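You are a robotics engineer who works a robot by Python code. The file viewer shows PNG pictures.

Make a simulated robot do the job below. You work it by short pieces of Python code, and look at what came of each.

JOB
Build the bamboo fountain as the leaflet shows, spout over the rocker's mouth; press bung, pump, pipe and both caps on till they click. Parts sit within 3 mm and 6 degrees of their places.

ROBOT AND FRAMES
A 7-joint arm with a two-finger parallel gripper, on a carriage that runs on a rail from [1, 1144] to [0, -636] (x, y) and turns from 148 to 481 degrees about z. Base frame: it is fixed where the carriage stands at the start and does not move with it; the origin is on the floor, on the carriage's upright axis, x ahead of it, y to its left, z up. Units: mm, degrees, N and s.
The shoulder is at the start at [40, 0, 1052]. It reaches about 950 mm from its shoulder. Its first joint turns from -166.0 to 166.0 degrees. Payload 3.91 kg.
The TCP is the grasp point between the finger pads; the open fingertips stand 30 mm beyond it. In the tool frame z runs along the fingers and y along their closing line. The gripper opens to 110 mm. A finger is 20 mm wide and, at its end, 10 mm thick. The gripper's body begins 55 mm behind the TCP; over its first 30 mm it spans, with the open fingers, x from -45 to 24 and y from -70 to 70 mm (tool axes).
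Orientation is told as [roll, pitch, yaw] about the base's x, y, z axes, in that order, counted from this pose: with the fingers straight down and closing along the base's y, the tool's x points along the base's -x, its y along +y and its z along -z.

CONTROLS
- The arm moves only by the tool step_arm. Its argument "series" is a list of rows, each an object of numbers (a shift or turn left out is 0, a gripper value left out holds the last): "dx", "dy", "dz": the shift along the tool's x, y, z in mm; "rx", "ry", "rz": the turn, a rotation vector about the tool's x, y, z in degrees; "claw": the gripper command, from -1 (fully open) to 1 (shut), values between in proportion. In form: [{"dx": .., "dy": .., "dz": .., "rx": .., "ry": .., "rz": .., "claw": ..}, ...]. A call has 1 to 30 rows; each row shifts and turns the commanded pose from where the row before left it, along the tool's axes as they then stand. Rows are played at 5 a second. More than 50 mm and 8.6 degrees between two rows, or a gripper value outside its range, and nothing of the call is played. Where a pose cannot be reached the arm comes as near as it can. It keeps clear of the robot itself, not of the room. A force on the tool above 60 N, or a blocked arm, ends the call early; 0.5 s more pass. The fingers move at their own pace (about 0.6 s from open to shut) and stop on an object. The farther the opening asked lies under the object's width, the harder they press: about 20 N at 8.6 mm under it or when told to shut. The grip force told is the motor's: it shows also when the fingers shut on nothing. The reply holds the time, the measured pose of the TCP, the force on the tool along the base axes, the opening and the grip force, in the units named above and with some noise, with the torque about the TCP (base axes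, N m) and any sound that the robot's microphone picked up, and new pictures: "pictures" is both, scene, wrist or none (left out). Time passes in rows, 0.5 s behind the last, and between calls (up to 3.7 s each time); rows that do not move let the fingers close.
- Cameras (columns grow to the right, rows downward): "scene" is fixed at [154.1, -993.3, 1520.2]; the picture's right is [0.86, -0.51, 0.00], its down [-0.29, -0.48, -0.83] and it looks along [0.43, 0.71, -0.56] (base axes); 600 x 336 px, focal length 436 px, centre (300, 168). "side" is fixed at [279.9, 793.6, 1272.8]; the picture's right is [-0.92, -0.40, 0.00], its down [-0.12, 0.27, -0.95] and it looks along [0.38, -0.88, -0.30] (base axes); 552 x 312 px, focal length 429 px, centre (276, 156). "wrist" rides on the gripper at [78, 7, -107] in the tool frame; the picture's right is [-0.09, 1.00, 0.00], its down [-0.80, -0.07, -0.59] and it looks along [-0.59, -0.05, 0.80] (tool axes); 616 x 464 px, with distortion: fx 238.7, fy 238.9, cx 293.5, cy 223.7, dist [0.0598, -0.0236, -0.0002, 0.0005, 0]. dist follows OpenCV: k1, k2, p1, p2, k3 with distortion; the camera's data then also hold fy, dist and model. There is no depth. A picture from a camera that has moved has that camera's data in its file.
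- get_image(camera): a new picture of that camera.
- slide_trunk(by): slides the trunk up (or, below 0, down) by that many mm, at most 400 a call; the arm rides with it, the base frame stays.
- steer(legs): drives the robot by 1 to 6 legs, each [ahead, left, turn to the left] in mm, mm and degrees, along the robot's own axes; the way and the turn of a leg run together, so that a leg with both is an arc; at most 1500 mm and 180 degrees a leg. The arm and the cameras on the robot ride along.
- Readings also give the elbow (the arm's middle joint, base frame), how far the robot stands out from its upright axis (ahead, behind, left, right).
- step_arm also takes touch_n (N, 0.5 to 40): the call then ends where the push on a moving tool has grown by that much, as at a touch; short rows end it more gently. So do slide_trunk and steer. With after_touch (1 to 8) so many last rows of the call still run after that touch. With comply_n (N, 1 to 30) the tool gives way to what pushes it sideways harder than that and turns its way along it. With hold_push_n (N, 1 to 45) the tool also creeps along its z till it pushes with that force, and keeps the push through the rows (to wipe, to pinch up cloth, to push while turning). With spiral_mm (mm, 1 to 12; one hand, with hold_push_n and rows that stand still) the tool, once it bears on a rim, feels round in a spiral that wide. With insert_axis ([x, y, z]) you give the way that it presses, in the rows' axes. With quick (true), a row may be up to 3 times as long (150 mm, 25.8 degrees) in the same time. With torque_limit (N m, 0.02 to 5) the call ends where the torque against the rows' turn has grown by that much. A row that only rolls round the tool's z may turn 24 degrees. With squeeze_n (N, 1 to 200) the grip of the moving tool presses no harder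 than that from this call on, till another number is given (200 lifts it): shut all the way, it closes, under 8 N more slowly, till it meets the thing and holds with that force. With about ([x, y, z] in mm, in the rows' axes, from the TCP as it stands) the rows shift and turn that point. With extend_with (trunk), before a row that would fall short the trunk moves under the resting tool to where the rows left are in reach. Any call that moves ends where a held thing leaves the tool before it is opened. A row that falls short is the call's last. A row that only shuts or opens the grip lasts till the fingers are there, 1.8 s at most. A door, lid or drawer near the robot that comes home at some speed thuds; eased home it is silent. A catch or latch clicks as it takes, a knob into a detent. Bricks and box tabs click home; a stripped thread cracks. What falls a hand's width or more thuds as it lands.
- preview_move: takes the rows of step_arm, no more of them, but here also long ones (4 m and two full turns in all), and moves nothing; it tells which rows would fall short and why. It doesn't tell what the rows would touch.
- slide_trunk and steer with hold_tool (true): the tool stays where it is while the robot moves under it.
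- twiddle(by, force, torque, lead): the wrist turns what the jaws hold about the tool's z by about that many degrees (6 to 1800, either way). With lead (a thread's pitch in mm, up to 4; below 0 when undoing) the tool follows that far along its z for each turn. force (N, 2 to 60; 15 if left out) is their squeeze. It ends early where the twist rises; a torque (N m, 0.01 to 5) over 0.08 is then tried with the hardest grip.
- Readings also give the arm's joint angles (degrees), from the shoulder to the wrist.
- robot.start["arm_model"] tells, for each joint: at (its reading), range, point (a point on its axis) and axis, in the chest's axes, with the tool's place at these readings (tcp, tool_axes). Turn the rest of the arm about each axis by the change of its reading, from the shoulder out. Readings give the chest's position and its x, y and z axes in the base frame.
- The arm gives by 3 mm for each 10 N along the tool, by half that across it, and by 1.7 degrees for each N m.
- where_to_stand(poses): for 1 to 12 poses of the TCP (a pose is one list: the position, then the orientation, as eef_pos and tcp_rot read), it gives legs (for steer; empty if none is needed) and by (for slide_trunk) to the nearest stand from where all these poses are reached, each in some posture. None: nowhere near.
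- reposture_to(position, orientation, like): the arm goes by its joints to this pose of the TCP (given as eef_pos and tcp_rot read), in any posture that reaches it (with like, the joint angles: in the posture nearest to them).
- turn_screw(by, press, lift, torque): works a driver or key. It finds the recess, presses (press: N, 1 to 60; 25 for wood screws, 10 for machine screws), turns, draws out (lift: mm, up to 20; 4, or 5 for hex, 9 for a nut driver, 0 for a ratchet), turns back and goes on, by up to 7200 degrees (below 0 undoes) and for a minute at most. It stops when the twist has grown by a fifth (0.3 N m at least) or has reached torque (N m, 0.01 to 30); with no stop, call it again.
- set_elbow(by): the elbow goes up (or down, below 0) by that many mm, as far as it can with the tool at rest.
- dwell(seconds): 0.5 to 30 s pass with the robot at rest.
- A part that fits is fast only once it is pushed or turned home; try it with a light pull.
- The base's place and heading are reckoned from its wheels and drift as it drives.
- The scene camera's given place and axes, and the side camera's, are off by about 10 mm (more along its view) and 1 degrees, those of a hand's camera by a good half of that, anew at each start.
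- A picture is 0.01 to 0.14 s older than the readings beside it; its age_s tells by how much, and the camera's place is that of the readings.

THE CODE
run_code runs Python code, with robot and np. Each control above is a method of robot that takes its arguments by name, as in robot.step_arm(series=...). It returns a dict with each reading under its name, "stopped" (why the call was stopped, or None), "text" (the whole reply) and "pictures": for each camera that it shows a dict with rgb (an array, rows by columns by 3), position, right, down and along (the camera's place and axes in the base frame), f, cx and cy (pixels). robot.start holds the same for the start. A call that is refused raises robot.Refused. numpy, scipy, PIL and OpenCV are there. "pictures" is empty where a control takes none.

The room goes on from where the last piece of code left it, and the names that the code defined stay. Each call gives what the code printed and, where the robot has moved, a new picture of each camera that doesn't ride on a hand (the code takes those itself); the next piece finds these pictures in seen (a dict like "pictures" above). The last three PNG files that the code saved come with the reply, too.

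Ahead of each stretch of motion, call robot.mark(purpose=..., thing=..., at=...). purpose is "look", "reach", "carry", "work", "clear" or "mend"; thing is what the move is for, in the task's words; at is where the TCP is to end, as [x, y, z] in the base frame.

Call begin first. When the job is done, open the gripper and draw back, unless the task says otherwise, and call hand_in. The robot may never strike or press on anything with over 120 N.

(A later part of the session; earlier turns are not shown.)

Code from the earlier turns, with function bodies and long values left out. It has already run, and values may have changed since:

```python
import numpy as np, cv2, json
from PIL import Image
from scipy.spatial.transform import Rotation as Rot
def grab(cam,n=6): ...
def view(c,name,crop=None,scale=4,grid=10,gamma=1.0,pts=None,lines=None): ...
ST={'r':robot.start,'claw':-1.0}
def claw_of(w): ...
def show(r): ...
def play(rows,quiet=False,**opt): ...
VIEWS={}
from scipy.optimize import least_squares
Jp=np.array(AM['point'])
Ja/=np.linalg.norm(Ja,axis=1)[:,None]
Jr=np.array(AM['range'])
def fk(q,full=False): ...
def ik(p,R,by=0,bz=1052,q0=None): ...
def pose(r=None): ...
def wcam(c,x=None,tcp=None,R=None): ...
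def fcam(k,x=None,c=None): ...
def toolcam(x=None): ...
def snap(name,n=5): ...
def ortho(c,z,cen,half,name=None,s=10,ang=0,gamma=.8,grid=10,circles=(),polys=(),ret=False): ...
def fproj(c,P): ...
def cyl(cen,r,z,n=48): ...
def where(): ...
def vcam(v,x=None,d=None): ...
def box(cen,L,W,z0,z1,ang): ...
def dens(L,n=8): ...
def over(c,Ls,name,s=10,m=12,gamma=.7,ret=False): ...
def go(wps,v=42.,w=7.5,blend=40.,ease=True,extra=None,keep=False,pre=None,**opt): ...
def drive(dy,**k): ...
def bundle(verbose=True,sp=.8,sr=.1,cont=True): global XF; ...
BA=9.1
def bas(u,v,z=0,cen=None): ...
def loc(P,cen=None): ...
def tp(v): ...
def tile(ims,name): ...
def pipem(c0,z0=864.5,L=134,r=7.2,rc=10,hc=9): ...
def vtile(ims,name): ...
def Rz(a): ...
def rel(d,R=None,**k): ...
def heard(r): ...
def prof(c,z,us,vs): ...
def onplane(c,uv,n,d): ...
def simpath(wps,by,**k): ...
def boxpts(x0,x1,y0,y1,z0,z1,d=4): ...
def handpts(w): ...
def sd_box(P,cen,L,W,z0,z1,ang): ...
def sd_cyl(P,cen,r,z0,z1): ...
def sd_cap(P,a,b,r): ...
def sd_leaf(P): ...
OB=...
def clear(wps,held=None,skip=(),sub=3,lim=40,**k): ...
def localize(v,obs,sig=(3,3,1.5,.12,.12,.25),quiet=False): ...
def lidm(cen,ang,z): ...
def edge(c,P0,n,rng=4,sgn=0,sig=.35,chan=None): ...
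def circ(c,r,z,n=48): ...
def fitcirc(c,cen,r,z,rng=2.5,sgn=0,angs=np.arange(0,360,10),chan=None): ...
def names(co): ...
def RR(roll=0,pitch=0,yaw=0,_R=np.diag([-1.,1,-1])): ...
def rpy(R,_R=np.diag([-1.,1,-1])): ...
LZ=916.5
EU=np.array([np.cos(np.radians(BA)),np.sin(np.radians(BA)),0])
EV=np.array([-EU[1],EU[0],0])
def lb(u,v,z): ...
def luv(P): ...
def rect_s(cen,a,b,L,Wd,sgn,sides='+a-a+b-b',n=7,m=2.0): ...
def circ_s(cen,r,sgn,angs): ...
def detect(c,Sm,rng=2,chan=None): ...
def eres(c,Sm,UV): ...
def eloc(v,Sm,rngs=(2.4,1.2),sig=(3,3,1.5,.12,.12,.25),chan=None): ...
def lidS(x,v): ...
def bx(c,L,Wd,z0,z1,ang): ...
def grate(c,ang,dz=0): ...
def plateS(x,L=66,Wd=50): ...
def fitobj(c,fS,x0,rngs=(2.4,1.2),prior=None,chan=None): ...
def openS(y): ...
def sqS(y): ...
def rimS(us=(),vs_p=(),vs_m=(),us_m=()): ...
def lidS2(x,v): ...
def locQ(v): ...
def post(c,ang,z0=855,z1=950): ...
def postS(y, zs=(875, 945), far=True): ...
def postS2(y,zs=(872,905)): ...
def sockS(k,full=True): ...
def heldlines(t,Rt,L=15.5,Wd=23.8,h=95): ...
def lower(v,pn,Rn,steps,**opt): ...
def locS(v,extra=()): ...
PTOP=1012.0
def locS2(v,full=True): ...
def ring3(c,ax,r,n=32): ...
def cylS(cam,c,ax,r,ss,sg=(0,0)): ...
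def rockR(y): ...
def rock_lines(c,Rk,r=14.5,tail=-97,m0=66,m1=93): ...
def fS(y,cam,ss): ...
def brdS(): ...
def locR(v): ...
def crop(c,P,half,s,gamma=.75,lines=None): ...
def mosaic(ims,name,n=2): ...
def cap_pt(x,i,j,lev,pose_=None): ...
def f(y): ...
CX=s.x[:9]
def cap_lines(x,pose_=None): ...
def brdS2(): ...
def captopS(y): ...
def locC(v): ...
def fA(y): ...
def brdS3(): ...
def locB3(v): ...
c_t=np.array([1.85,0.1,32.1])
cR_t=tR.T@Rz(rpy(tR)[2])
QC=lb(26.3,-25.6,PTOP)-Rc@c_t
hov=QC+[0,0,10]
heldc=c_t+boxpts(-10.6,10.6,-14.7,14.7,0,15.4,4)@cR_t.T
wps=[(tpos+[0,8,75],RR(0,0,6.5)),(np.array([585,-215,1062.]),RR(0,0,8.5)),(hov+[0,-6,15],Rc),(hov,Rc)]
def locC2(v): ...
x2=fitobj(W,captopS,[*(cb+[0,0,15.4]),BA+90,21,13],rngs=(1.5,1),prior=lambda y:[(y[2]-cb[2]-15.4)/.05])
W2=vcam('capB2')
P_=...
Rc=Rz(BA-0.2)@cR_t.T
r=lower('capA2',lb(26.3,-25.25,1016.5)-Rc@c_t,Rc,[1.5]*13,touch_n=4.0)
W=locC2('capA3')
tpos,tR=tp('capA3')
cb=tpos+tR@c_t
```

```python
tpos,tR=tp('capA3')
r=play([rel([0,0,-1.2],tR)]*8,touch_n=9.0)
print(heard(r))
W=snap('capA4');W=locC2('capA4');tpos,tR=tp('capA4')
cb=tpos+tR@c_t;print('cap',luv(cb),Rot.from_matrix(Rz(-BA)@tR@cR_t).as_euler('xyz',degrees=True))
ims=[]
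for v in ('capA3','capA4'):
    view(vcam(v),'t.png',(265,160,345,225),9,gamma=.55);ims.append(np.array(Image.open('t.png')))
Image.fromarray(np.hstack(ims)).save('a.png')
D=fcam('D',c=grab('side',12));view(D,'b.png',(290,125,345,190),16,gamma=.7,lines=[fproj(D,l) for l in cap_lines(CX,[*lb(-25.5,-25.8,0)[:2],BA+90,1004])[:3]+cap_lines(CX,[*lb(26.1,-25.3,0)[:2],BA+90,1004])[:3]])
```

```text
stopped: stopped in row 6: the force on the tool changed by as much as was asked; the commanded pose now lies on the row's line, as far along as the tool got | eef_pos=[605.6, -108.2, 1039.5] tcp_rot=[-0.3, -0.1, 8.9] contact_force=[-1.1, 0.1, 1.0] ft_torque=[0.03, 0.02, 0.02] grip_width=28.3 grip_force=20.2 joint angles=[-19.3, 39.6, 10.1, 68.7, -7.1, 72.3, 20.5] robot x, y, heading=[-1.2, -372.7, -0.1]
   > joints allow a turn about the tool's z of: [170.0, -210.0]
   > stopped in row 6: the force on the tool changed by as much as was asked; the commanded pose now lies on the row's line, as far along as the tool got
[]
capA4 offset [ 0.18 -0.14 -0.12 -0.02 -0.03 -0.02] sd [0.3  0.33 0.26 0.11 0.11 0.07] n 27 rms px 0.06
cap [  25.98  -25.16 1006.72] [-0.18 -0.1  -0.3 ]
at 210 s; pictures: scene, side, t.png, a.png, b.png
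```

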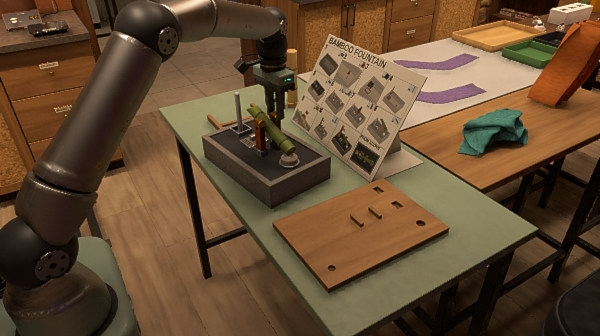

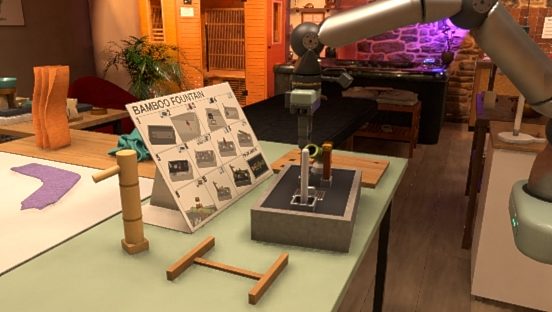

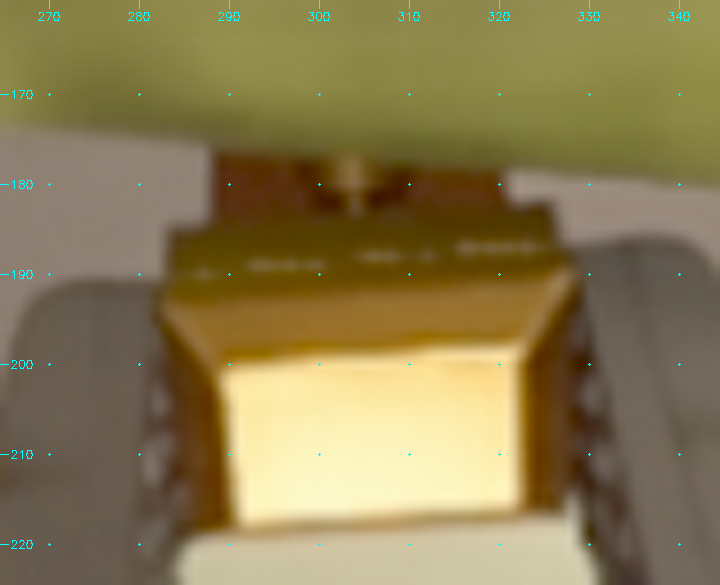

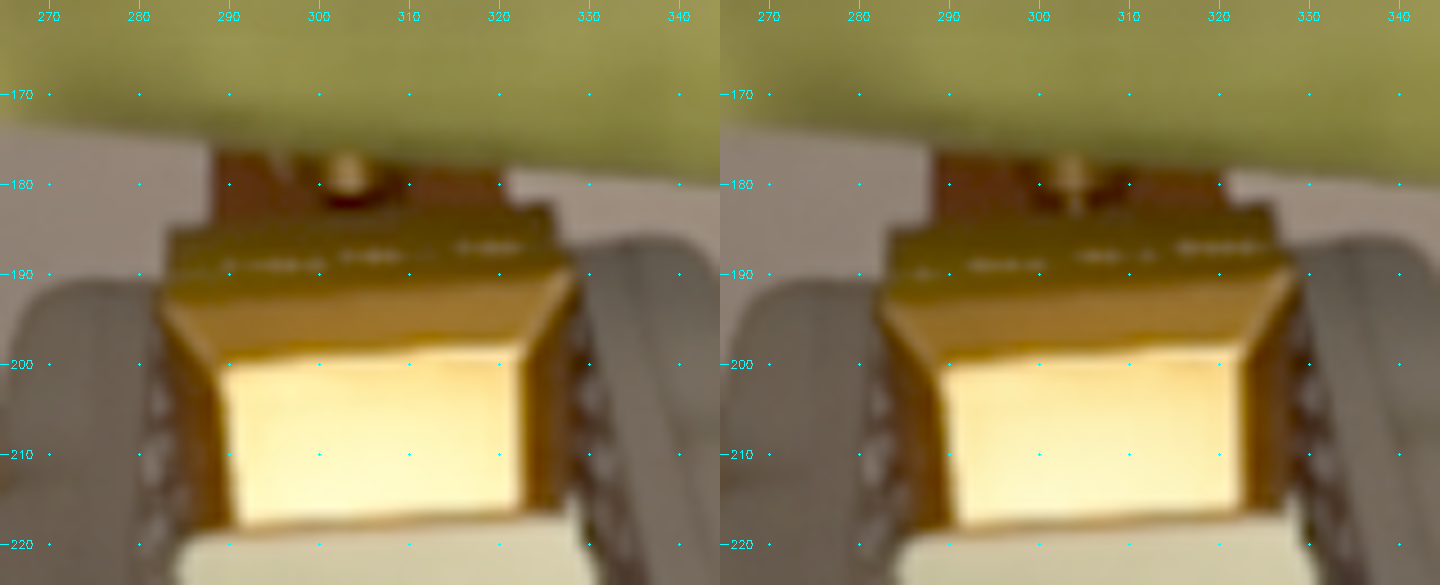

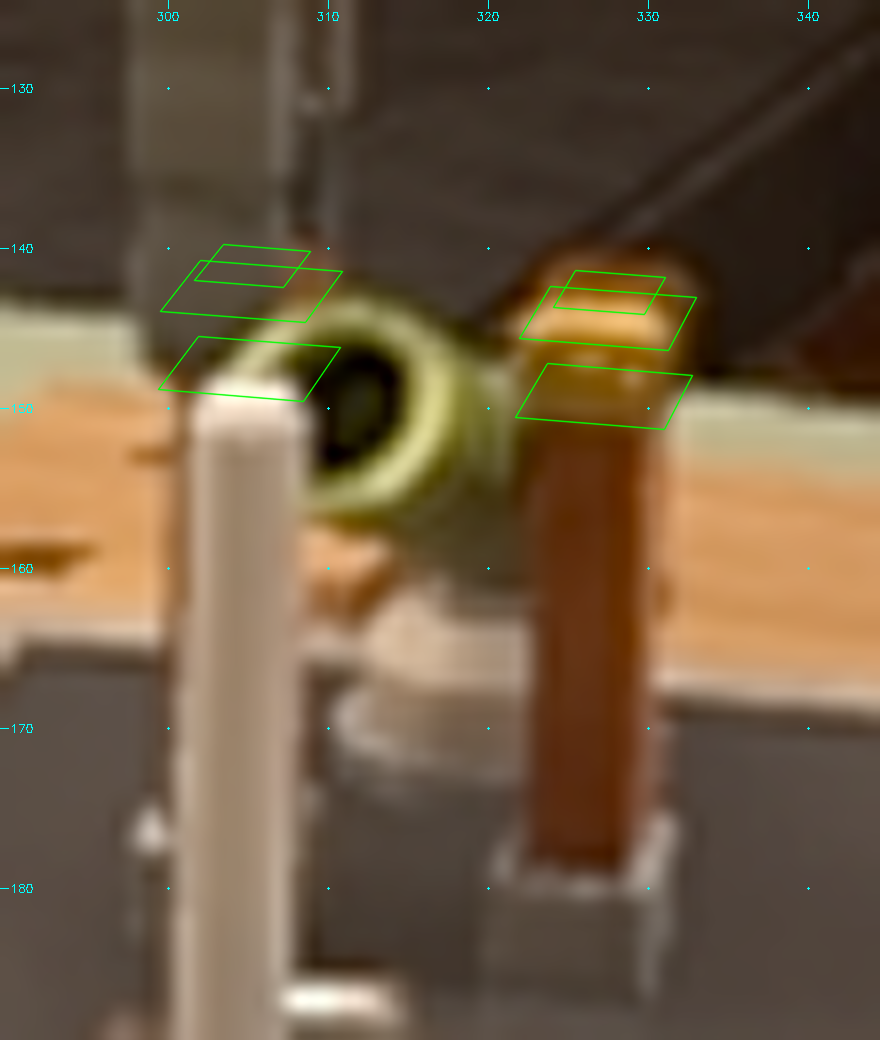

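```python
for v in ('capB3','capB4'): locC(v)
def topS(y): return captopS([*lb(y[0],y[1],0)[:2],y[2],BA+90+y[3],y[4],y[5]])
def multi(vs,fS,y,rngs=(1.5,1),prior=None):
    y=np.array(y,float)
    for rng in rngs:
        UV={v:detect(vcam(v),[s[:3] for s in fS(y)],rng) for v in vs}
        s=least_squares(lambda y:np.r_[np.concatenate([eres(vcam(v),fS(y),UV[v])/.3 for v in vs]),[] if prior is None else prior(y)],y,loss='soft_l1');y=s.x
    print(vs,y,'sd',np.sqrt(np.diag(np.linalg.inv(s.jac.T@s.jac))),(np.std(s.fun)*.3).round(2));return y
yn=multi(['capB4','capA2','capA4'],topS,[-25.6,-25.5,1019.5,0,20.8,13])
for v in ('capB4','capA2','capA4'):
    multi([v],topS,yn,prior=lambda y:[(y[4]-20.6)/.02])
multi(['capA4'],topS,[26,-25.2,1022,0,20.4,13],prior=lambda y:[(y[4]-20.6)/.02])
L_=cap_lines(CX,[*lb(yn[0],yn[1],0)[:2],BA+90,yn[2]-15.4])
mosaic([crop(vcam('capA4'),lb(-25.6,-25.5,1015),44,7,lines=L_),crop(vcam('capB4'),lb(-25.6,-25.5,1015),31,10,lines=L_)],'a.png')
```

```text
capB3 offset [ 0.58  0.46 -0.38  0.    0.03 -0.07] sd [0.16 0.26 0.14 0.08 0.08 0.04] n 85 rms px 0.24
capB4 offset [ 0.55  0.46 -0.08  0.05  0.05  0.  ] sd [0.17 0.27 0.15 0.09 0.09 0.04] n 83 rms px 0.25
['capB4', 'capA2', 'capA4'] [ -26.33  -25.66 1021.      0.51   20.1    13.16] sd [0.07 0.03 0.2  0.29 0.07 0.07] 0.26
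['capB4'] [ -25.33  -25.7  1019.52    0.44   20.6    13.68] sd [0.45 0.05 0.66 0.56 0.02 0.16] 0.11
['capA2'] [ -25.62  -25.72 1016.79    0.31   20.6    13.47] sd [0.15 0.05 0.71 0.37 0.02 0.11] 0.11
['capA4'] [ -25.29  -25.59 1016.98    0.56   20.6    13.44] sd [0.14 0.04 0.58 0.36 0.02 0.1 ] 0.1
['capA4'] [  27.45  -25.26 1018.88   -0.32   20.6    13.42] sd [0.45 0.05 0.7  0.54 0.02 0.15] 0.1
at 210 s; pictures: t.png, a.png
```

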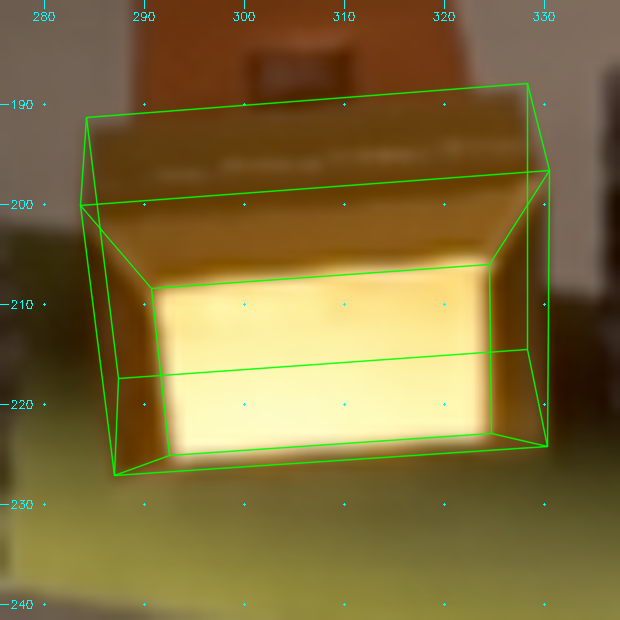

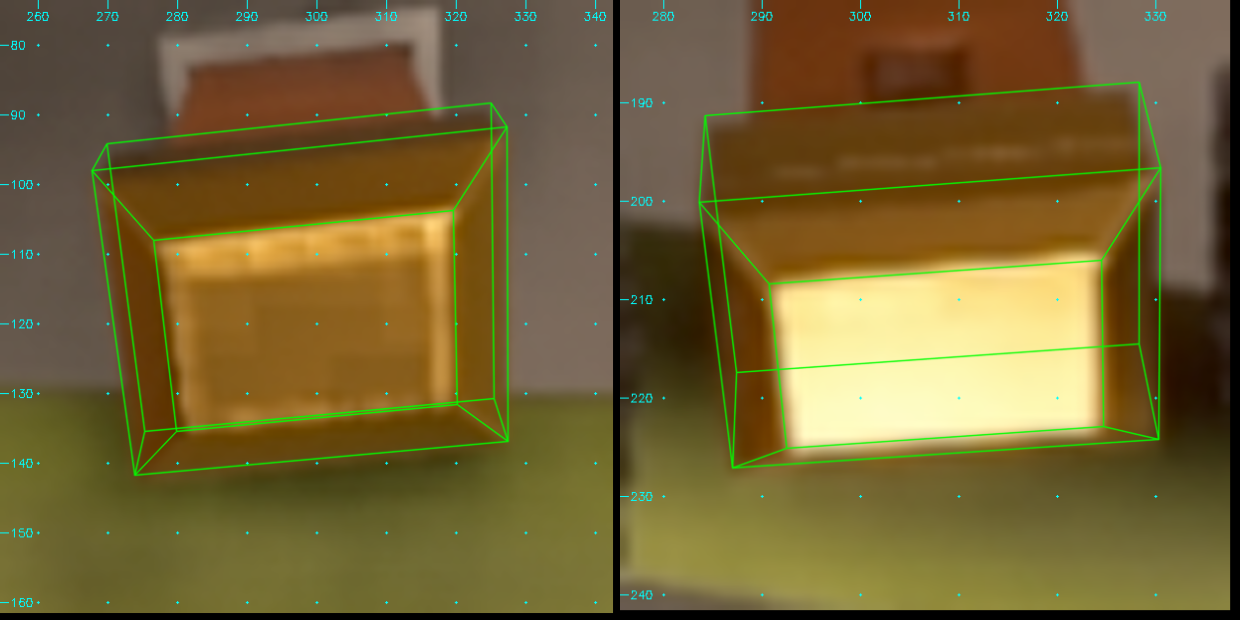

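```python
SP=np.array([840.6,211.2,950.])
L=[]
for v in VIEWS:
    c_=vcam(v);o=[]
    for z in (860,1040):
        P_=np.r_[SP[:2],z];uv=fproj(c_,P_[None])[0];o.append(uv.round() if (0<uv[0]<616 and 0<uv[1]<464 and (P_-c_['position'])@np.array(c_['along'])>0 and (uv[1]<270 or uv[0]<90 or uv[0]>560)) else None)
    if any(k is not None for k in o): print(v,o,np.round(c_['position']))
D=fcam('D',c=grab('side',16));S=fcam('S',c=grab('scene',16))
view(D,'a.png',(80,140,165,265),11,gamma=.8)
view(S,'b.png',(270,40,320,115),14,gamma=.8)
```

```text
W0 [None, array([568., 400.])] [  58. -413. 1285.]
A [array([615., 264.]), None] [ 448. -371. 1202.]
B [array([531.,  57.]), array([579., 176.])] [ 554. -110. 1157.]
bung2 [array([589., 317.]), None] [ 505. -164. 1061.]
pump2 [array([ 64., 292.]), None] [ 570.  -61. 1060.]
pump3 [array([ 38., 319.]), None] [ 570.  -60. 1020.]
pipe3 [array([358., 225.]), None] [ 432.  -12. 1096.]
pipe4 [array([362., 236.]), None] [ 435.  -14. 1068.]
pipe5 [array([362., 241.]), None] [ 436.  -10. 1059.]
pipe6 [array([363., 240.]), None] [ 435.  -13. 1061.]
pipe7 [array([361., 236.]), None] [ 436.  -12. 1071.]
pipe8 [array([362., 239.]), None] [ 435.  -12. 1058.]
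pipe9 [array([361., 236.]), None] [ 437.  -11. 1071.]
pipe10 [array([362., 240.]), None] [ 433.  -11. 1056.]
pipe11 [array([382., 219.]), None] [414.  -1. 968.]
pipe12 [array([382., 222.]), None] [413.   0. 956.]
pipe13 [array([142., 209.]), None] [ 551. -155.  994.]
pipe14 [array([126., 225.]), None] [ 552. -124.  965.]
pipe15 [array([126., 221.]), None] [ 553. -124.  971.]
pipe16 [array([125., 225.]), None] [ 552. -125.  964.]
pipe17 [array([127., 226.]), None] [ 554. -125.  958.]
post2 [array([456., 228.]), None] [ 489. -128. 1112.]
post3 [array([463., 241.]), None] [ 489. -128. 1089.]
post6 [array([444., 242.]), None] [ 439. -137. 1113.]
post7 [array([450., 253.]), None] [ 437. -135. 1087.]
rock2 [array([164., 251.]), None] [ 607. -269. 1112.]
rock3 [array([160., 265.]), None] [ 604. -270. 1076.]
capA3 [None, array([561., 406.])] [ 523. -120. 1150.]
capA4 [None, array([561., 406.])] [ 523. -120. 1150.]
at 210 s; pictures: a.png, b.png
```

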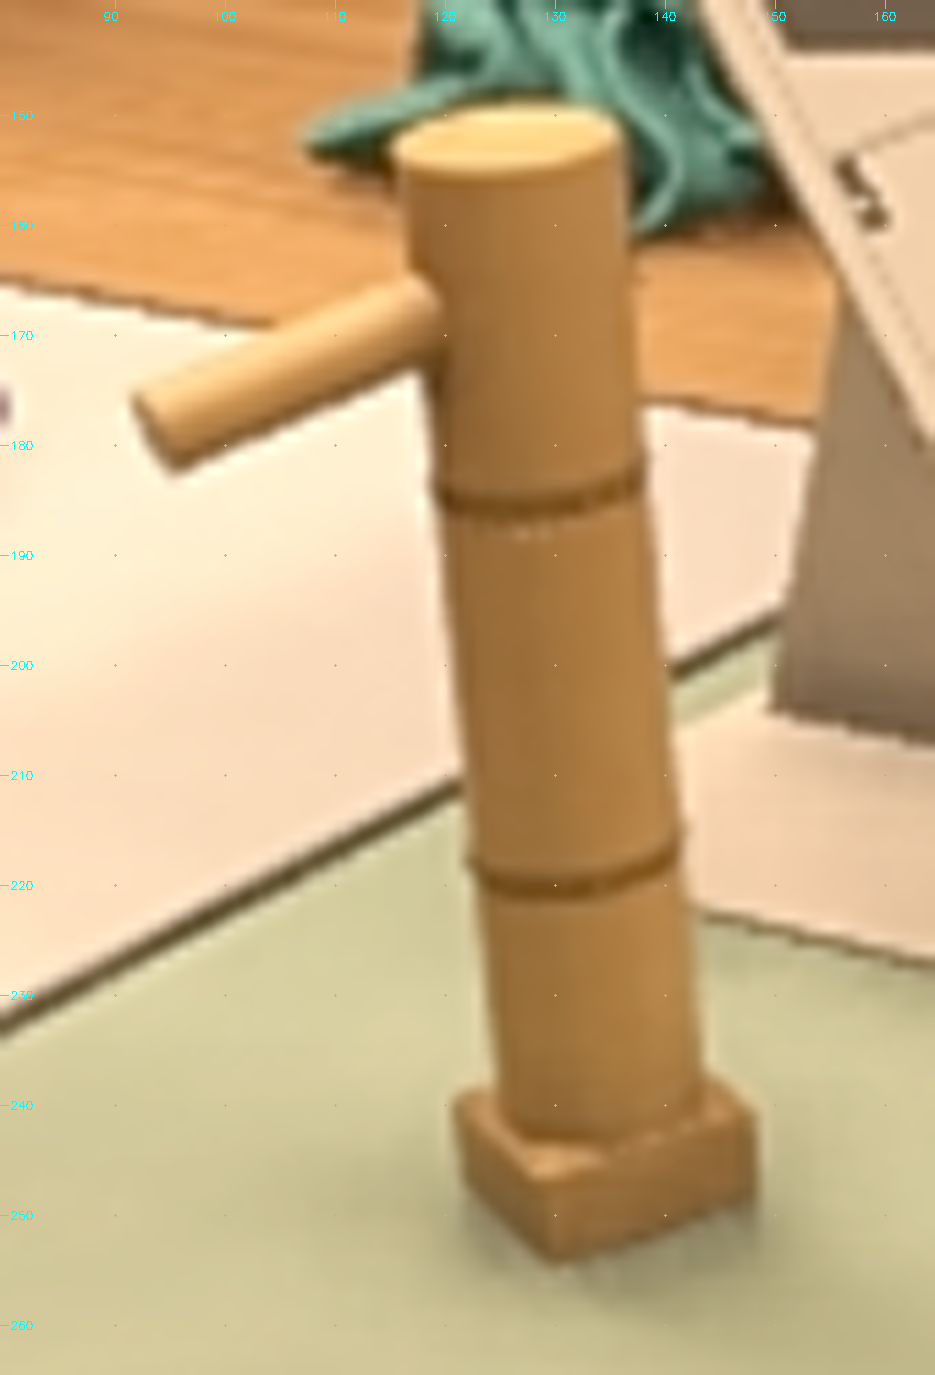

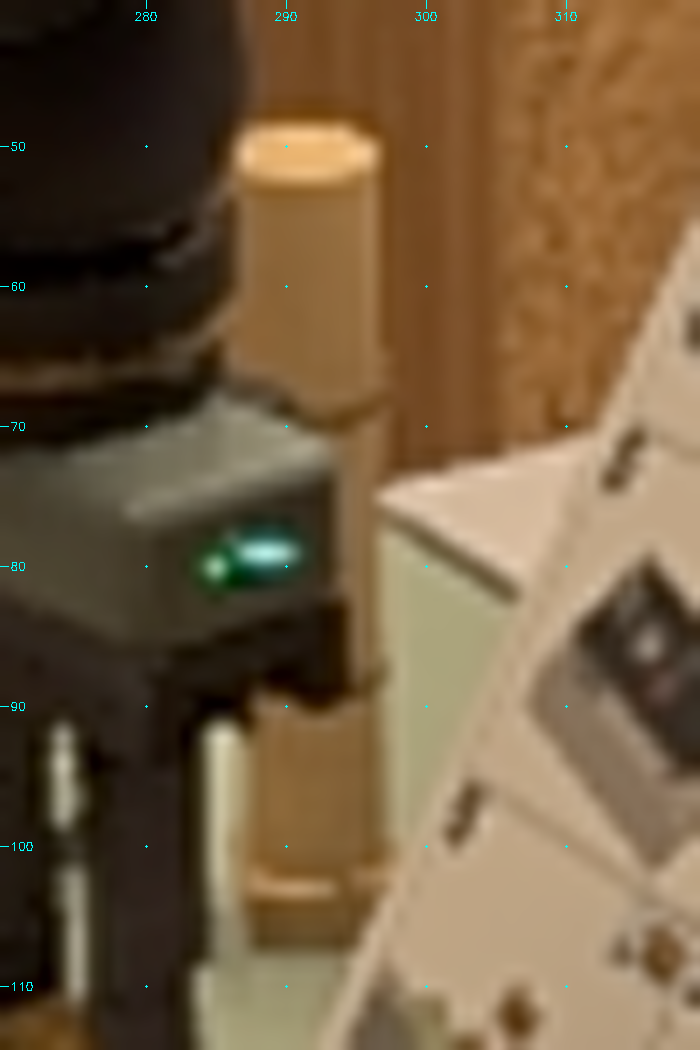

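```python
def spout_lines(c,yaw,z0=851.7,F=40,hf=17,r=18,H=197,za=170,sl=15,La=70,ra=7,R_=None):
    R_=Rz(yaw) if R_ is None else R_;o=np.r_[c[:2],z0]
    L_=bx((0,0),F,F,0,hf,0)+[circ((0,0),r,z,32) for z in (hf,H)]
    d=np.array([np.cos(np.radians(sl)),0,-np.sin(np.radians(sl))]);a0=np.array([0,0,za])
    L_+=[ring3(a0+d*La,d,ra,16),np.array([a0+d*r,a0+d*La])]
    return [o+l@R_.T for l in L_]
Ls=spout_lines(SP,60)
Pf=np.r_[SP[:2],865]
mosaic([crop(vcam('B'),Pf,31,10,lines=Ls),crop(vcam('post2'),Pf,31,10,lines=Ls),crop(vcam('post6'),Pf,31,10,lines=Ls),crop(vcam('pipe3'),Pf,22,14,lines=Ls)],'a.png')
view(D,'b.png',(80,140,165,265),11,gamma=.8,lines=[fproj(D,l) for l in Ls])
view(vcam('B'),'c.png',(490,30,616,230),6,gamma=.8,lines=[fproj(vcam('B'),l) for l in Ls])
```

```text
at 210 s; pictures: a.png, b.png, c.png
```

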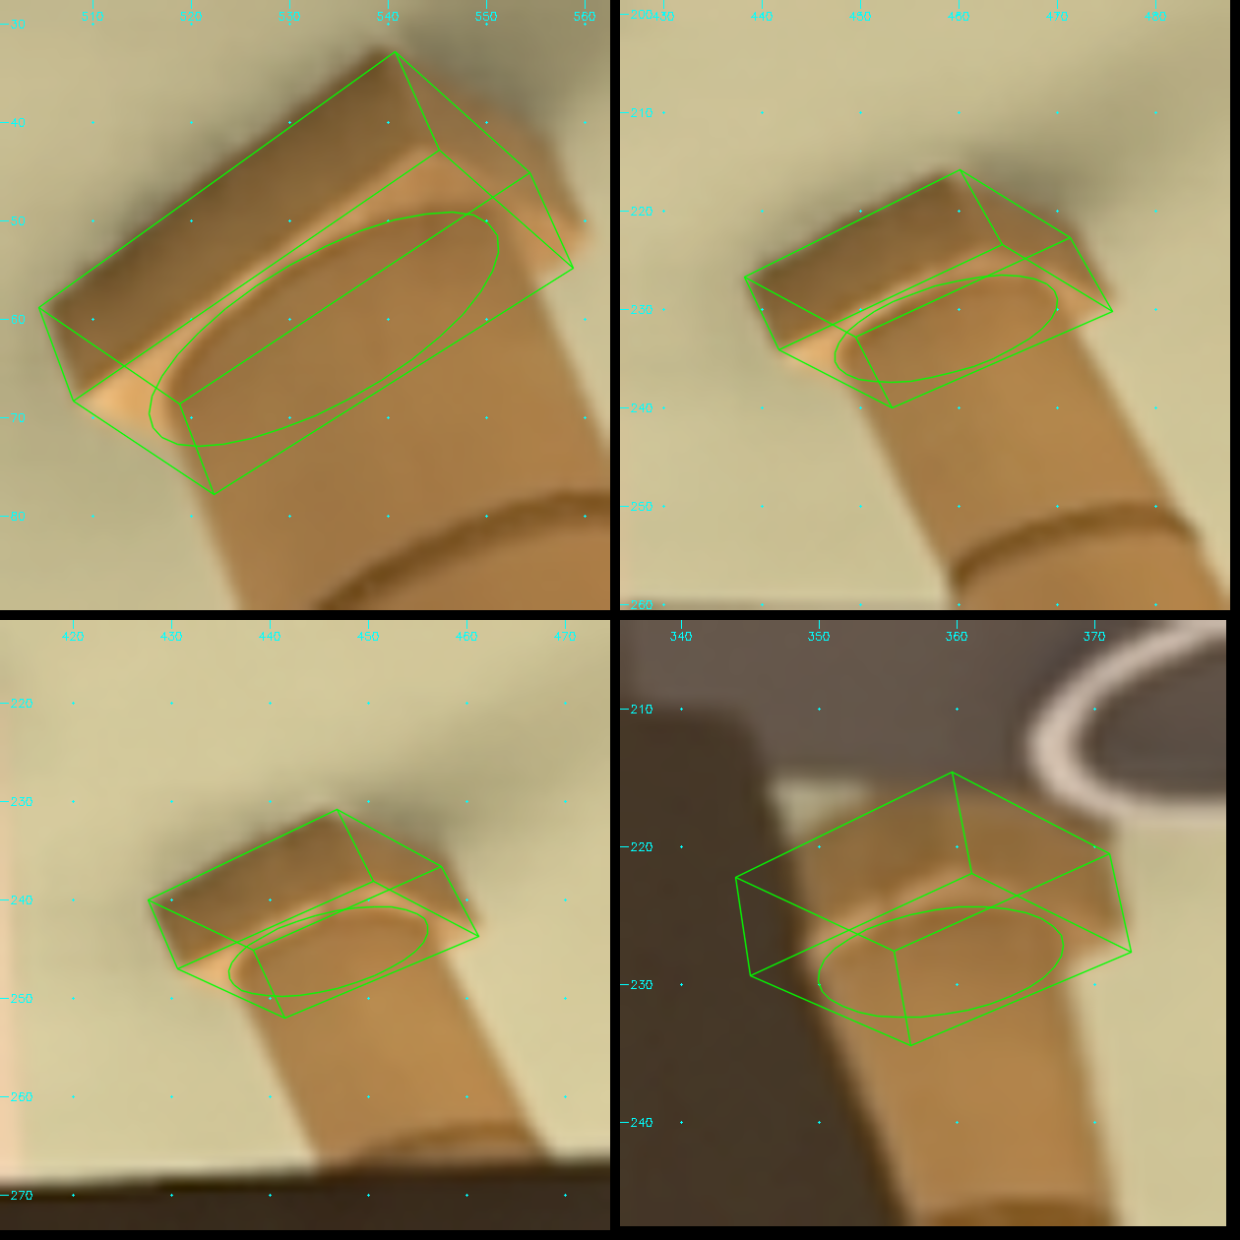

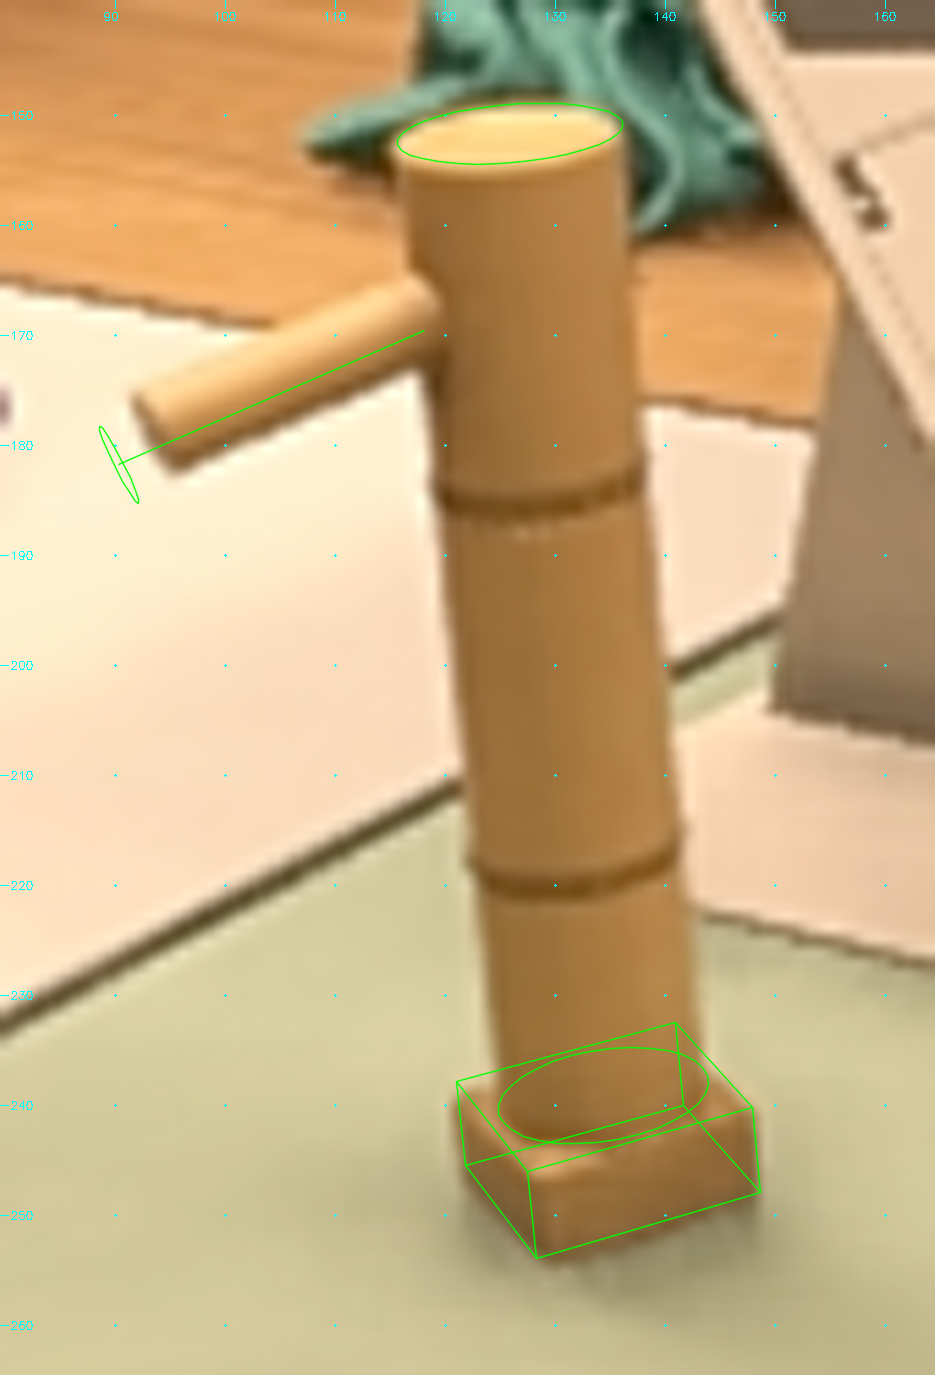

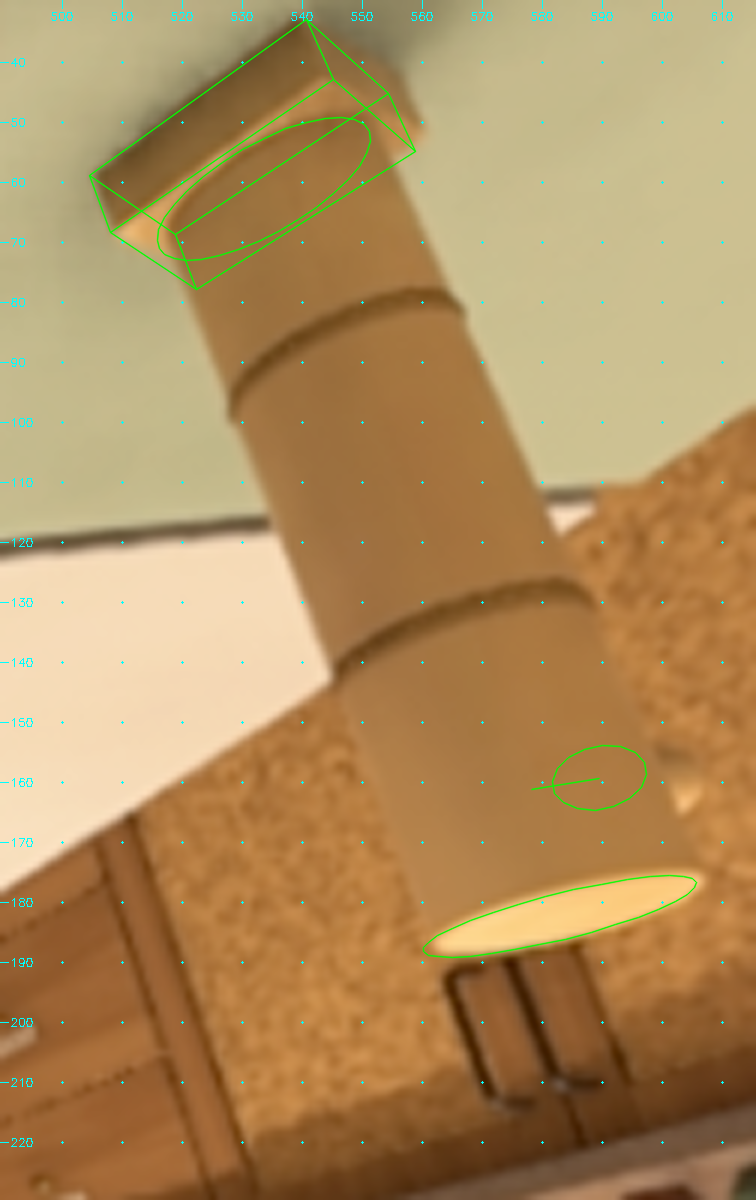

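```python
print(Jr)
print(Jp, Ja, fk(np.zeros(7))[0])
SY=66.;TURN=(BA-90)-SY
SQ=lb(.55,109.2,LZ)
def poses(lam,phi,h=155,flip=False):
    Rk_=RR(0,-lam,phi) if not flip else RR(0,lam,phi-180)
    g=np.r_[SP[:2],851.7+h]
    Rp_=Rz(TURN)@Rk_;q=SQ+[0,0,h]
    return [(g-Rk_[:,2]*60,Rk_),(g,Rk_),(g+[-40,0,120],Rz(-15)@Rk_)]+[(g*(1-t)+(q+[0,0,135])*t+[0,0,135*(1-t)*.9+20*t*(1-t)],Rz(TURN*t)@Rk_) for t in (.3,.5,.7,.85)]+[(q+[0,0,135],Rp_),(q+[0,0,60],Rp_),(q,Rp_)]
def test(lam,phi,by,bz,**k):
    q=np.array([0,45,0,65,0,50,0.]);Q=[];E=[]
    for p_,R_ in poses(lam,phi,**k):
        q,e=ik(p_,R_,by,bz,q0=q);Q.append(q);E.append(e)
    return np.array(Q),np.array(E)
for lam in (20,25,30,40):
  for phi in (0,20,40):
    for by in (50,150,250):
      for bz in (1052,1135):
        Q,E=test(lam,phi,by,bz)
        if E.max()<.5: print(lam,phi,by,bz,'j4 pick',Q[1,3].round(),'min j4',Q[:,3].min().round(),'j6',Q[:,5].min().round(),Q[:,5].max().round(),'j7',Q[:,6].min().round(),Q[:,6].max().round())
```

```text
[[-164.  164.]
 [ -84.  118.]
 [-147.  147.]
 [   2.  147.]
 [-164.  164.]
 [-115.  115.]
 [-172.  172.]]
[[  40.     0.  -160. ]
 [  40.     0.     0. ]
 [  37.9   -9.6  113.6]
 [  43.3  -68.3  375.7]
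 [  75.1 -184.9  384.9]
 [ 140.7 -413.4  326.5]
 [ 140.7 -413.4  256.5]] [[ 0.    0.   -1.  ]
 [ 0.98 -0.21  0.  ]
 [-0.02 -0.08  1.  ]
 [ 0.96  0.27  0.04]
 [ 0.27 -0.93 -0.24]
 [ 0.96  0.28 -0.  ]
 [-0.    0.   -1.  ]] [ 39.98   0.05 944.95]
20 0 150 1135 j4 pick 28.0 min j4 28.0 j6 60.0 91.0 j7 5.0 125.0
20 0 250 1135 j4 pick 30.0 min j4 30.0 j6 59.0 91.0 j7 -3.0 116.0
20 20 150 1135 j4 pick 25.0 min j4 25.0 j6 61.0 83.0 j7 -18.0 110.0
20 20 250 1135 j4 pick 23.0 min j4 23.0 j6 60.0 82.0 j7 -26.0 101.0
25 0 50 1135 j4 pick 30.0 min j4 30.0 j6 53.0 97.0 j7 14.0 134.0
25 0 150 1052 j4 pick 34.0 min j4 34.0 j6 59.0 107.0 j7 5.0 127.0
25 0 150 1135 j4 pick 41.0 min j4 41.0 j6 48.0 95.0 j7 6.0 125.0
25 0 250 1052 j4 pick 35.0 min j4 35.0 j6 58.0 107.0 j7 -3.0 118.0
25 0 250 1135 j4 pick 42.0 min j4 42.0 j6 48.0 94.0 j7 -4.0 117.0
25 20 50 1135 j4 pick 31.0 min j4 31.0 j6 52.0 89.0 j7 -10.0 120.0
25 20 150 1052 j4 pick 31.0 min j4 31.0 j6 61.0 97.0 j7 -18.0 113.0
25 20 150 1135 j4 pick 39.0 min j4 39.0 j6 50.0 85.0 j7 -19.0 111.0
25 20 250 1052 j4 pick 28.0 min j4 28.0 j6 64.0 96.0 j7 -27.0 103.0
25 20 250 1135 j4 pick 38.0 min j4 38.0 j6 52.0 83.0 j7 -28.0 103.0
25 40 150 1135 j4 pick 28.0 min j4 28.0 j6 49.0 75.0 j7 -42.0 98.0
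25 40 250 1135 j4 pick 18.0 min j4 18.0 j6 49.0 72.0 j7 -50.0 87.0
30 0 50 1052 j4 pick 35.0 min j4 32.0 j6 52.0 114.0 j7 15.0 135.0
30 0 50 1135 j4 pick 42.0 min j4 42.0 j6 42.0 102.0 j7 16.0 133.0
30 0 150 1052 j4 pick 45.0 min j4 45.0 j6 48.0 111.0 j7 6.0 126.0
30 0 150 1135 j4 pick 50.0 min j4 50.0 j6 38.0 98.0 j7 6.0 124.0
30 0 250 1052 j4 pick 46.0 min j4 46.0 j6 47.0 110.0 j7 -4.0 117.0
30 0 250 1135 j4 pick 51.0 min j4 51.0 j6 37.0 97.0 j7 -4.0 117.0
30 20 50 1052 j4 pick 36.0 min j4 36.0 j6 52.0 104.0 j7 -10.0 121.0
30 20 50 1135 j4 pick 42.0 min j4 42.0 j6 41.0 92.0 j7 -10.0 120.0
30 20 150 1052 j4 pick 43.0 min j4 43.0 j6 50.0 99.0 j7 -20.0 113.0
30 20 150 1135 j4 pick 48.0 min j4 48.0 j6 40.0 87.0 j7 -20.0 112.0
30 20 250 1052 j4 pick 41.0 min j4 41.0 j6 53.0 96.0 j7 -29.0 104.0
30 20 250 1135 j4 pick 46.0 min j4 46.0 j6 43.0 84.0 j7 -30.0 104.0
30 40 50 1052 j4 pick 23.0 min j4 23.0 j6 55.0 93.0 j7 -34.0 110.0
30 40 50 1135 j4 pick 34.0 min j4 34.0 j6 43.0 81.0 j7 -36.0 108.0
30 40 150 1052 j4 pick 30.0 min j4 30.0 j6 53.0 87.0 j7 -43.0 102.0
30 40 150 1135 j4 pick 38.0 min j4 38.0 j6 41.0 75.0 j7 -45.0 100.0
30 40 250 1052 j4 pick 21.0 min j4 21.0 j6 54.0 83.0 j7 -50.0 91.0
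30 40 250 1135 j4 pick 33.0 min j4 33.0 j6 42.0 71.0 j7 -53.0 90.0
40 0 50 1135 j4 pick 56.0 min j4 56.0 j6 23.0 110.0 j7 18.0 128.0
40 0 150 1135 j4 pick 62.0 min j4 62.0 j6 19.0 105.0 j7 7.0 120.0
40 0 250 1052 j4 pick 60.0 min j4 42.0 j6 28.0 115.0 j7 -5.0 113.0
40 0 250 1135 j4 pick 63.0 min j4 57.0 j6 19.0 103.0 j7 -4.0 114.0
40 20 50 1052 j4 pick 53.0 min j4 53.0 j6 31.0 108.0 j7 -12.0 120.0
40 20 50 1135 j4 pick 57.0 min j4 57.0 j6 22.0 97.0 j7 -11.0 117.0
40 20 150 1052 j4 pick 57.0 min j4 57.0 j6 32.0 102.0 j7 -23.0 113.0
40 20 150 1135 j4 pick 60.0 min j4 60.0 j6 22.0 90.0 j7 -22.0 110.0
40 20 250 1052 j4 pick 55.0 min j4 55.0 j6 36.0 97.0 j7 -34.0 105.0
40 20 250 1135 j4 pick 59.0 min j4 59.0 j6 26.0 86.0 j7 -34.0 103.0
40 40 50 1052 j4 pick 45.0 min j4 45.0 j6 39.0 94.0 j7 -40.0 112.0
40 40 50 1135 j4 pick 49.0 min j4 49.0 j6 28.0 82.0 j7 -41.0 107.0
40 40 150 1052 j4 pick 47.0 min j4 47.0 j6 37.0 87.0 j7 -49.0 105.0
40 40 150 1135 j4 pick 51.0 min j4 51.0 j6 25.0 75.0 j7 -50.0 98.0
40 40 250 1052 j4 pick 41.0 min j4 41.0 j6 37.0 81.0 j7 -57.0 96.0
40 40 250 1135 j4 pick 46.0 min j4 46.0 j6 26.0 69.0 j7 -60.0 89.0
at 210 s; pictures: none, as the robot has not moved
```

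```python
for by in (110,150): print(test(27,30,by,1132,h=152)[0].round()[[1,3,5,7,9]])
tpos,tR=pose()
robot.mark(purpose='clear',thing='second cap',at=(tpos+[0,0,30]).tolist())
r=go([(tpos+[0,0,30],tR,claw_of(56))],pre=[dict(claw=claw_of(40))],v=22);print(heard(r))
assert not heard(r)
W=snap('caps_done')
robot.mark(purpose='reach',thing='spout',at=[835.,208.,1004.])
r=robot.slide_trunk(by=80);ST['r']=r;show(r);print(heard(r))
W=snap('caps_done2');view(W,'w.png',(130,0,470,290),4,grid=20)
r=drive(495);print(heard(r))
print(r['text'])
W=snap('sp0');view(W,'a.png',None,2,grid=50)
```

```text
[[ -0.  68.  12.  38.   1.  50. -28.]
 [-12.  40. -10.  66.  -3.  48.  21.]
 [-27.  33. -33.  78.  -9.  65.  76.]
 [-28.  32. -44.  80.  -4.  82. 105.]
 [-27.  40. -41.  91.  -1.  65. 109.]]
[[  3.  67.  13.  39.   1.  51. -31.]
 [ -7.  40.  -9.  67.  -2.  47.  17.]
 [-23.  33. -33.  78.  -9.  63.  72.]
 [-23.  33. -43.  80.  -5.  81. 102.]
 [-23.  40. -41.  91.  -1.  64. 105.]]
stopped: None | eef_pos=[605.1, -108.0, 1069.4] tcp_rot=[-0.3, 0.0, 8.9] contact_force=[-0.1, 0.0, -0.5] ft_torque=[0.03, 0.04, -0.02] grip_width=55.5 grip_force=0.1 joint angles=[-19.3, 38.7, 10.2, 65.5, -6.8, 76.4, 20.2] robot x, y, heading=[-1.2, -372.7, -0.1]
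   > joints allow a turn about the tool's z of: [170.0, -210.0]
[]
stopped: None | eef_pos=[605.9, -108.7, 1149.4] tcp_rot=[-0.3, 0.0, 8.9] contact_force=[-0.1, -0.2, 0.1] ft_torque=[-0.01, -0.01, -0.01] grip_width=55.5 grip_force=0.0 joint angles=[-19.2, 38.8, 10.4, 65.6, -7.0, 76.3, 20.3] robot x, y, heading=[-1.2, -372.7, -0.1]
[]
stopped: None | eef_pos=[605.1, 390.1, 1149.6] tcp_rot=[-0.3, 0.0, 9.0] contact_force=[-0.2, -0.3, 0.0] ft_torque=[0.02, -0.01, 0.01] grip_width=55.5 grip_force=0.1 joint angles=[-19.2, 38.8, 10.4, 65.6, -7.0, 76.3, 20.3] robot x, y, heading=[-2.3, 128.3, 0.1]
[]
clock: 216.4
eef_pos: [605.1, 390.1, 1149.6]
tcp_rot: [-0.3, 0.0, 9.0]
contact_force: [-0.2, -0.3, 0.0]
ft_torque: [0.02, -0.01, 0.01]
grip_width: 55.5
grip_force: 0.1
joint angles: [-19.2, 38.8, 10.4, 65.6, -7.0, 76.3, 20.3]
elbow: [289.5, 221.1, 1403.5]
trunk travel left (down, up): [-576.0, 14.0]
robot x, y, heading: [-2.3, 128.3, 0.1]
stands out: [659.0, 209.0, 1227.0, 973.0]
chest position: [0.4, 126.7, 1131.0]
chest axes: [[1.0, 0.0016, 0.0], [-0.0016, 1.0, -0.0002], [0.0, 0.0002, 1.0]]
at 216 s; pictures: scene, side, w.png, a.png
```

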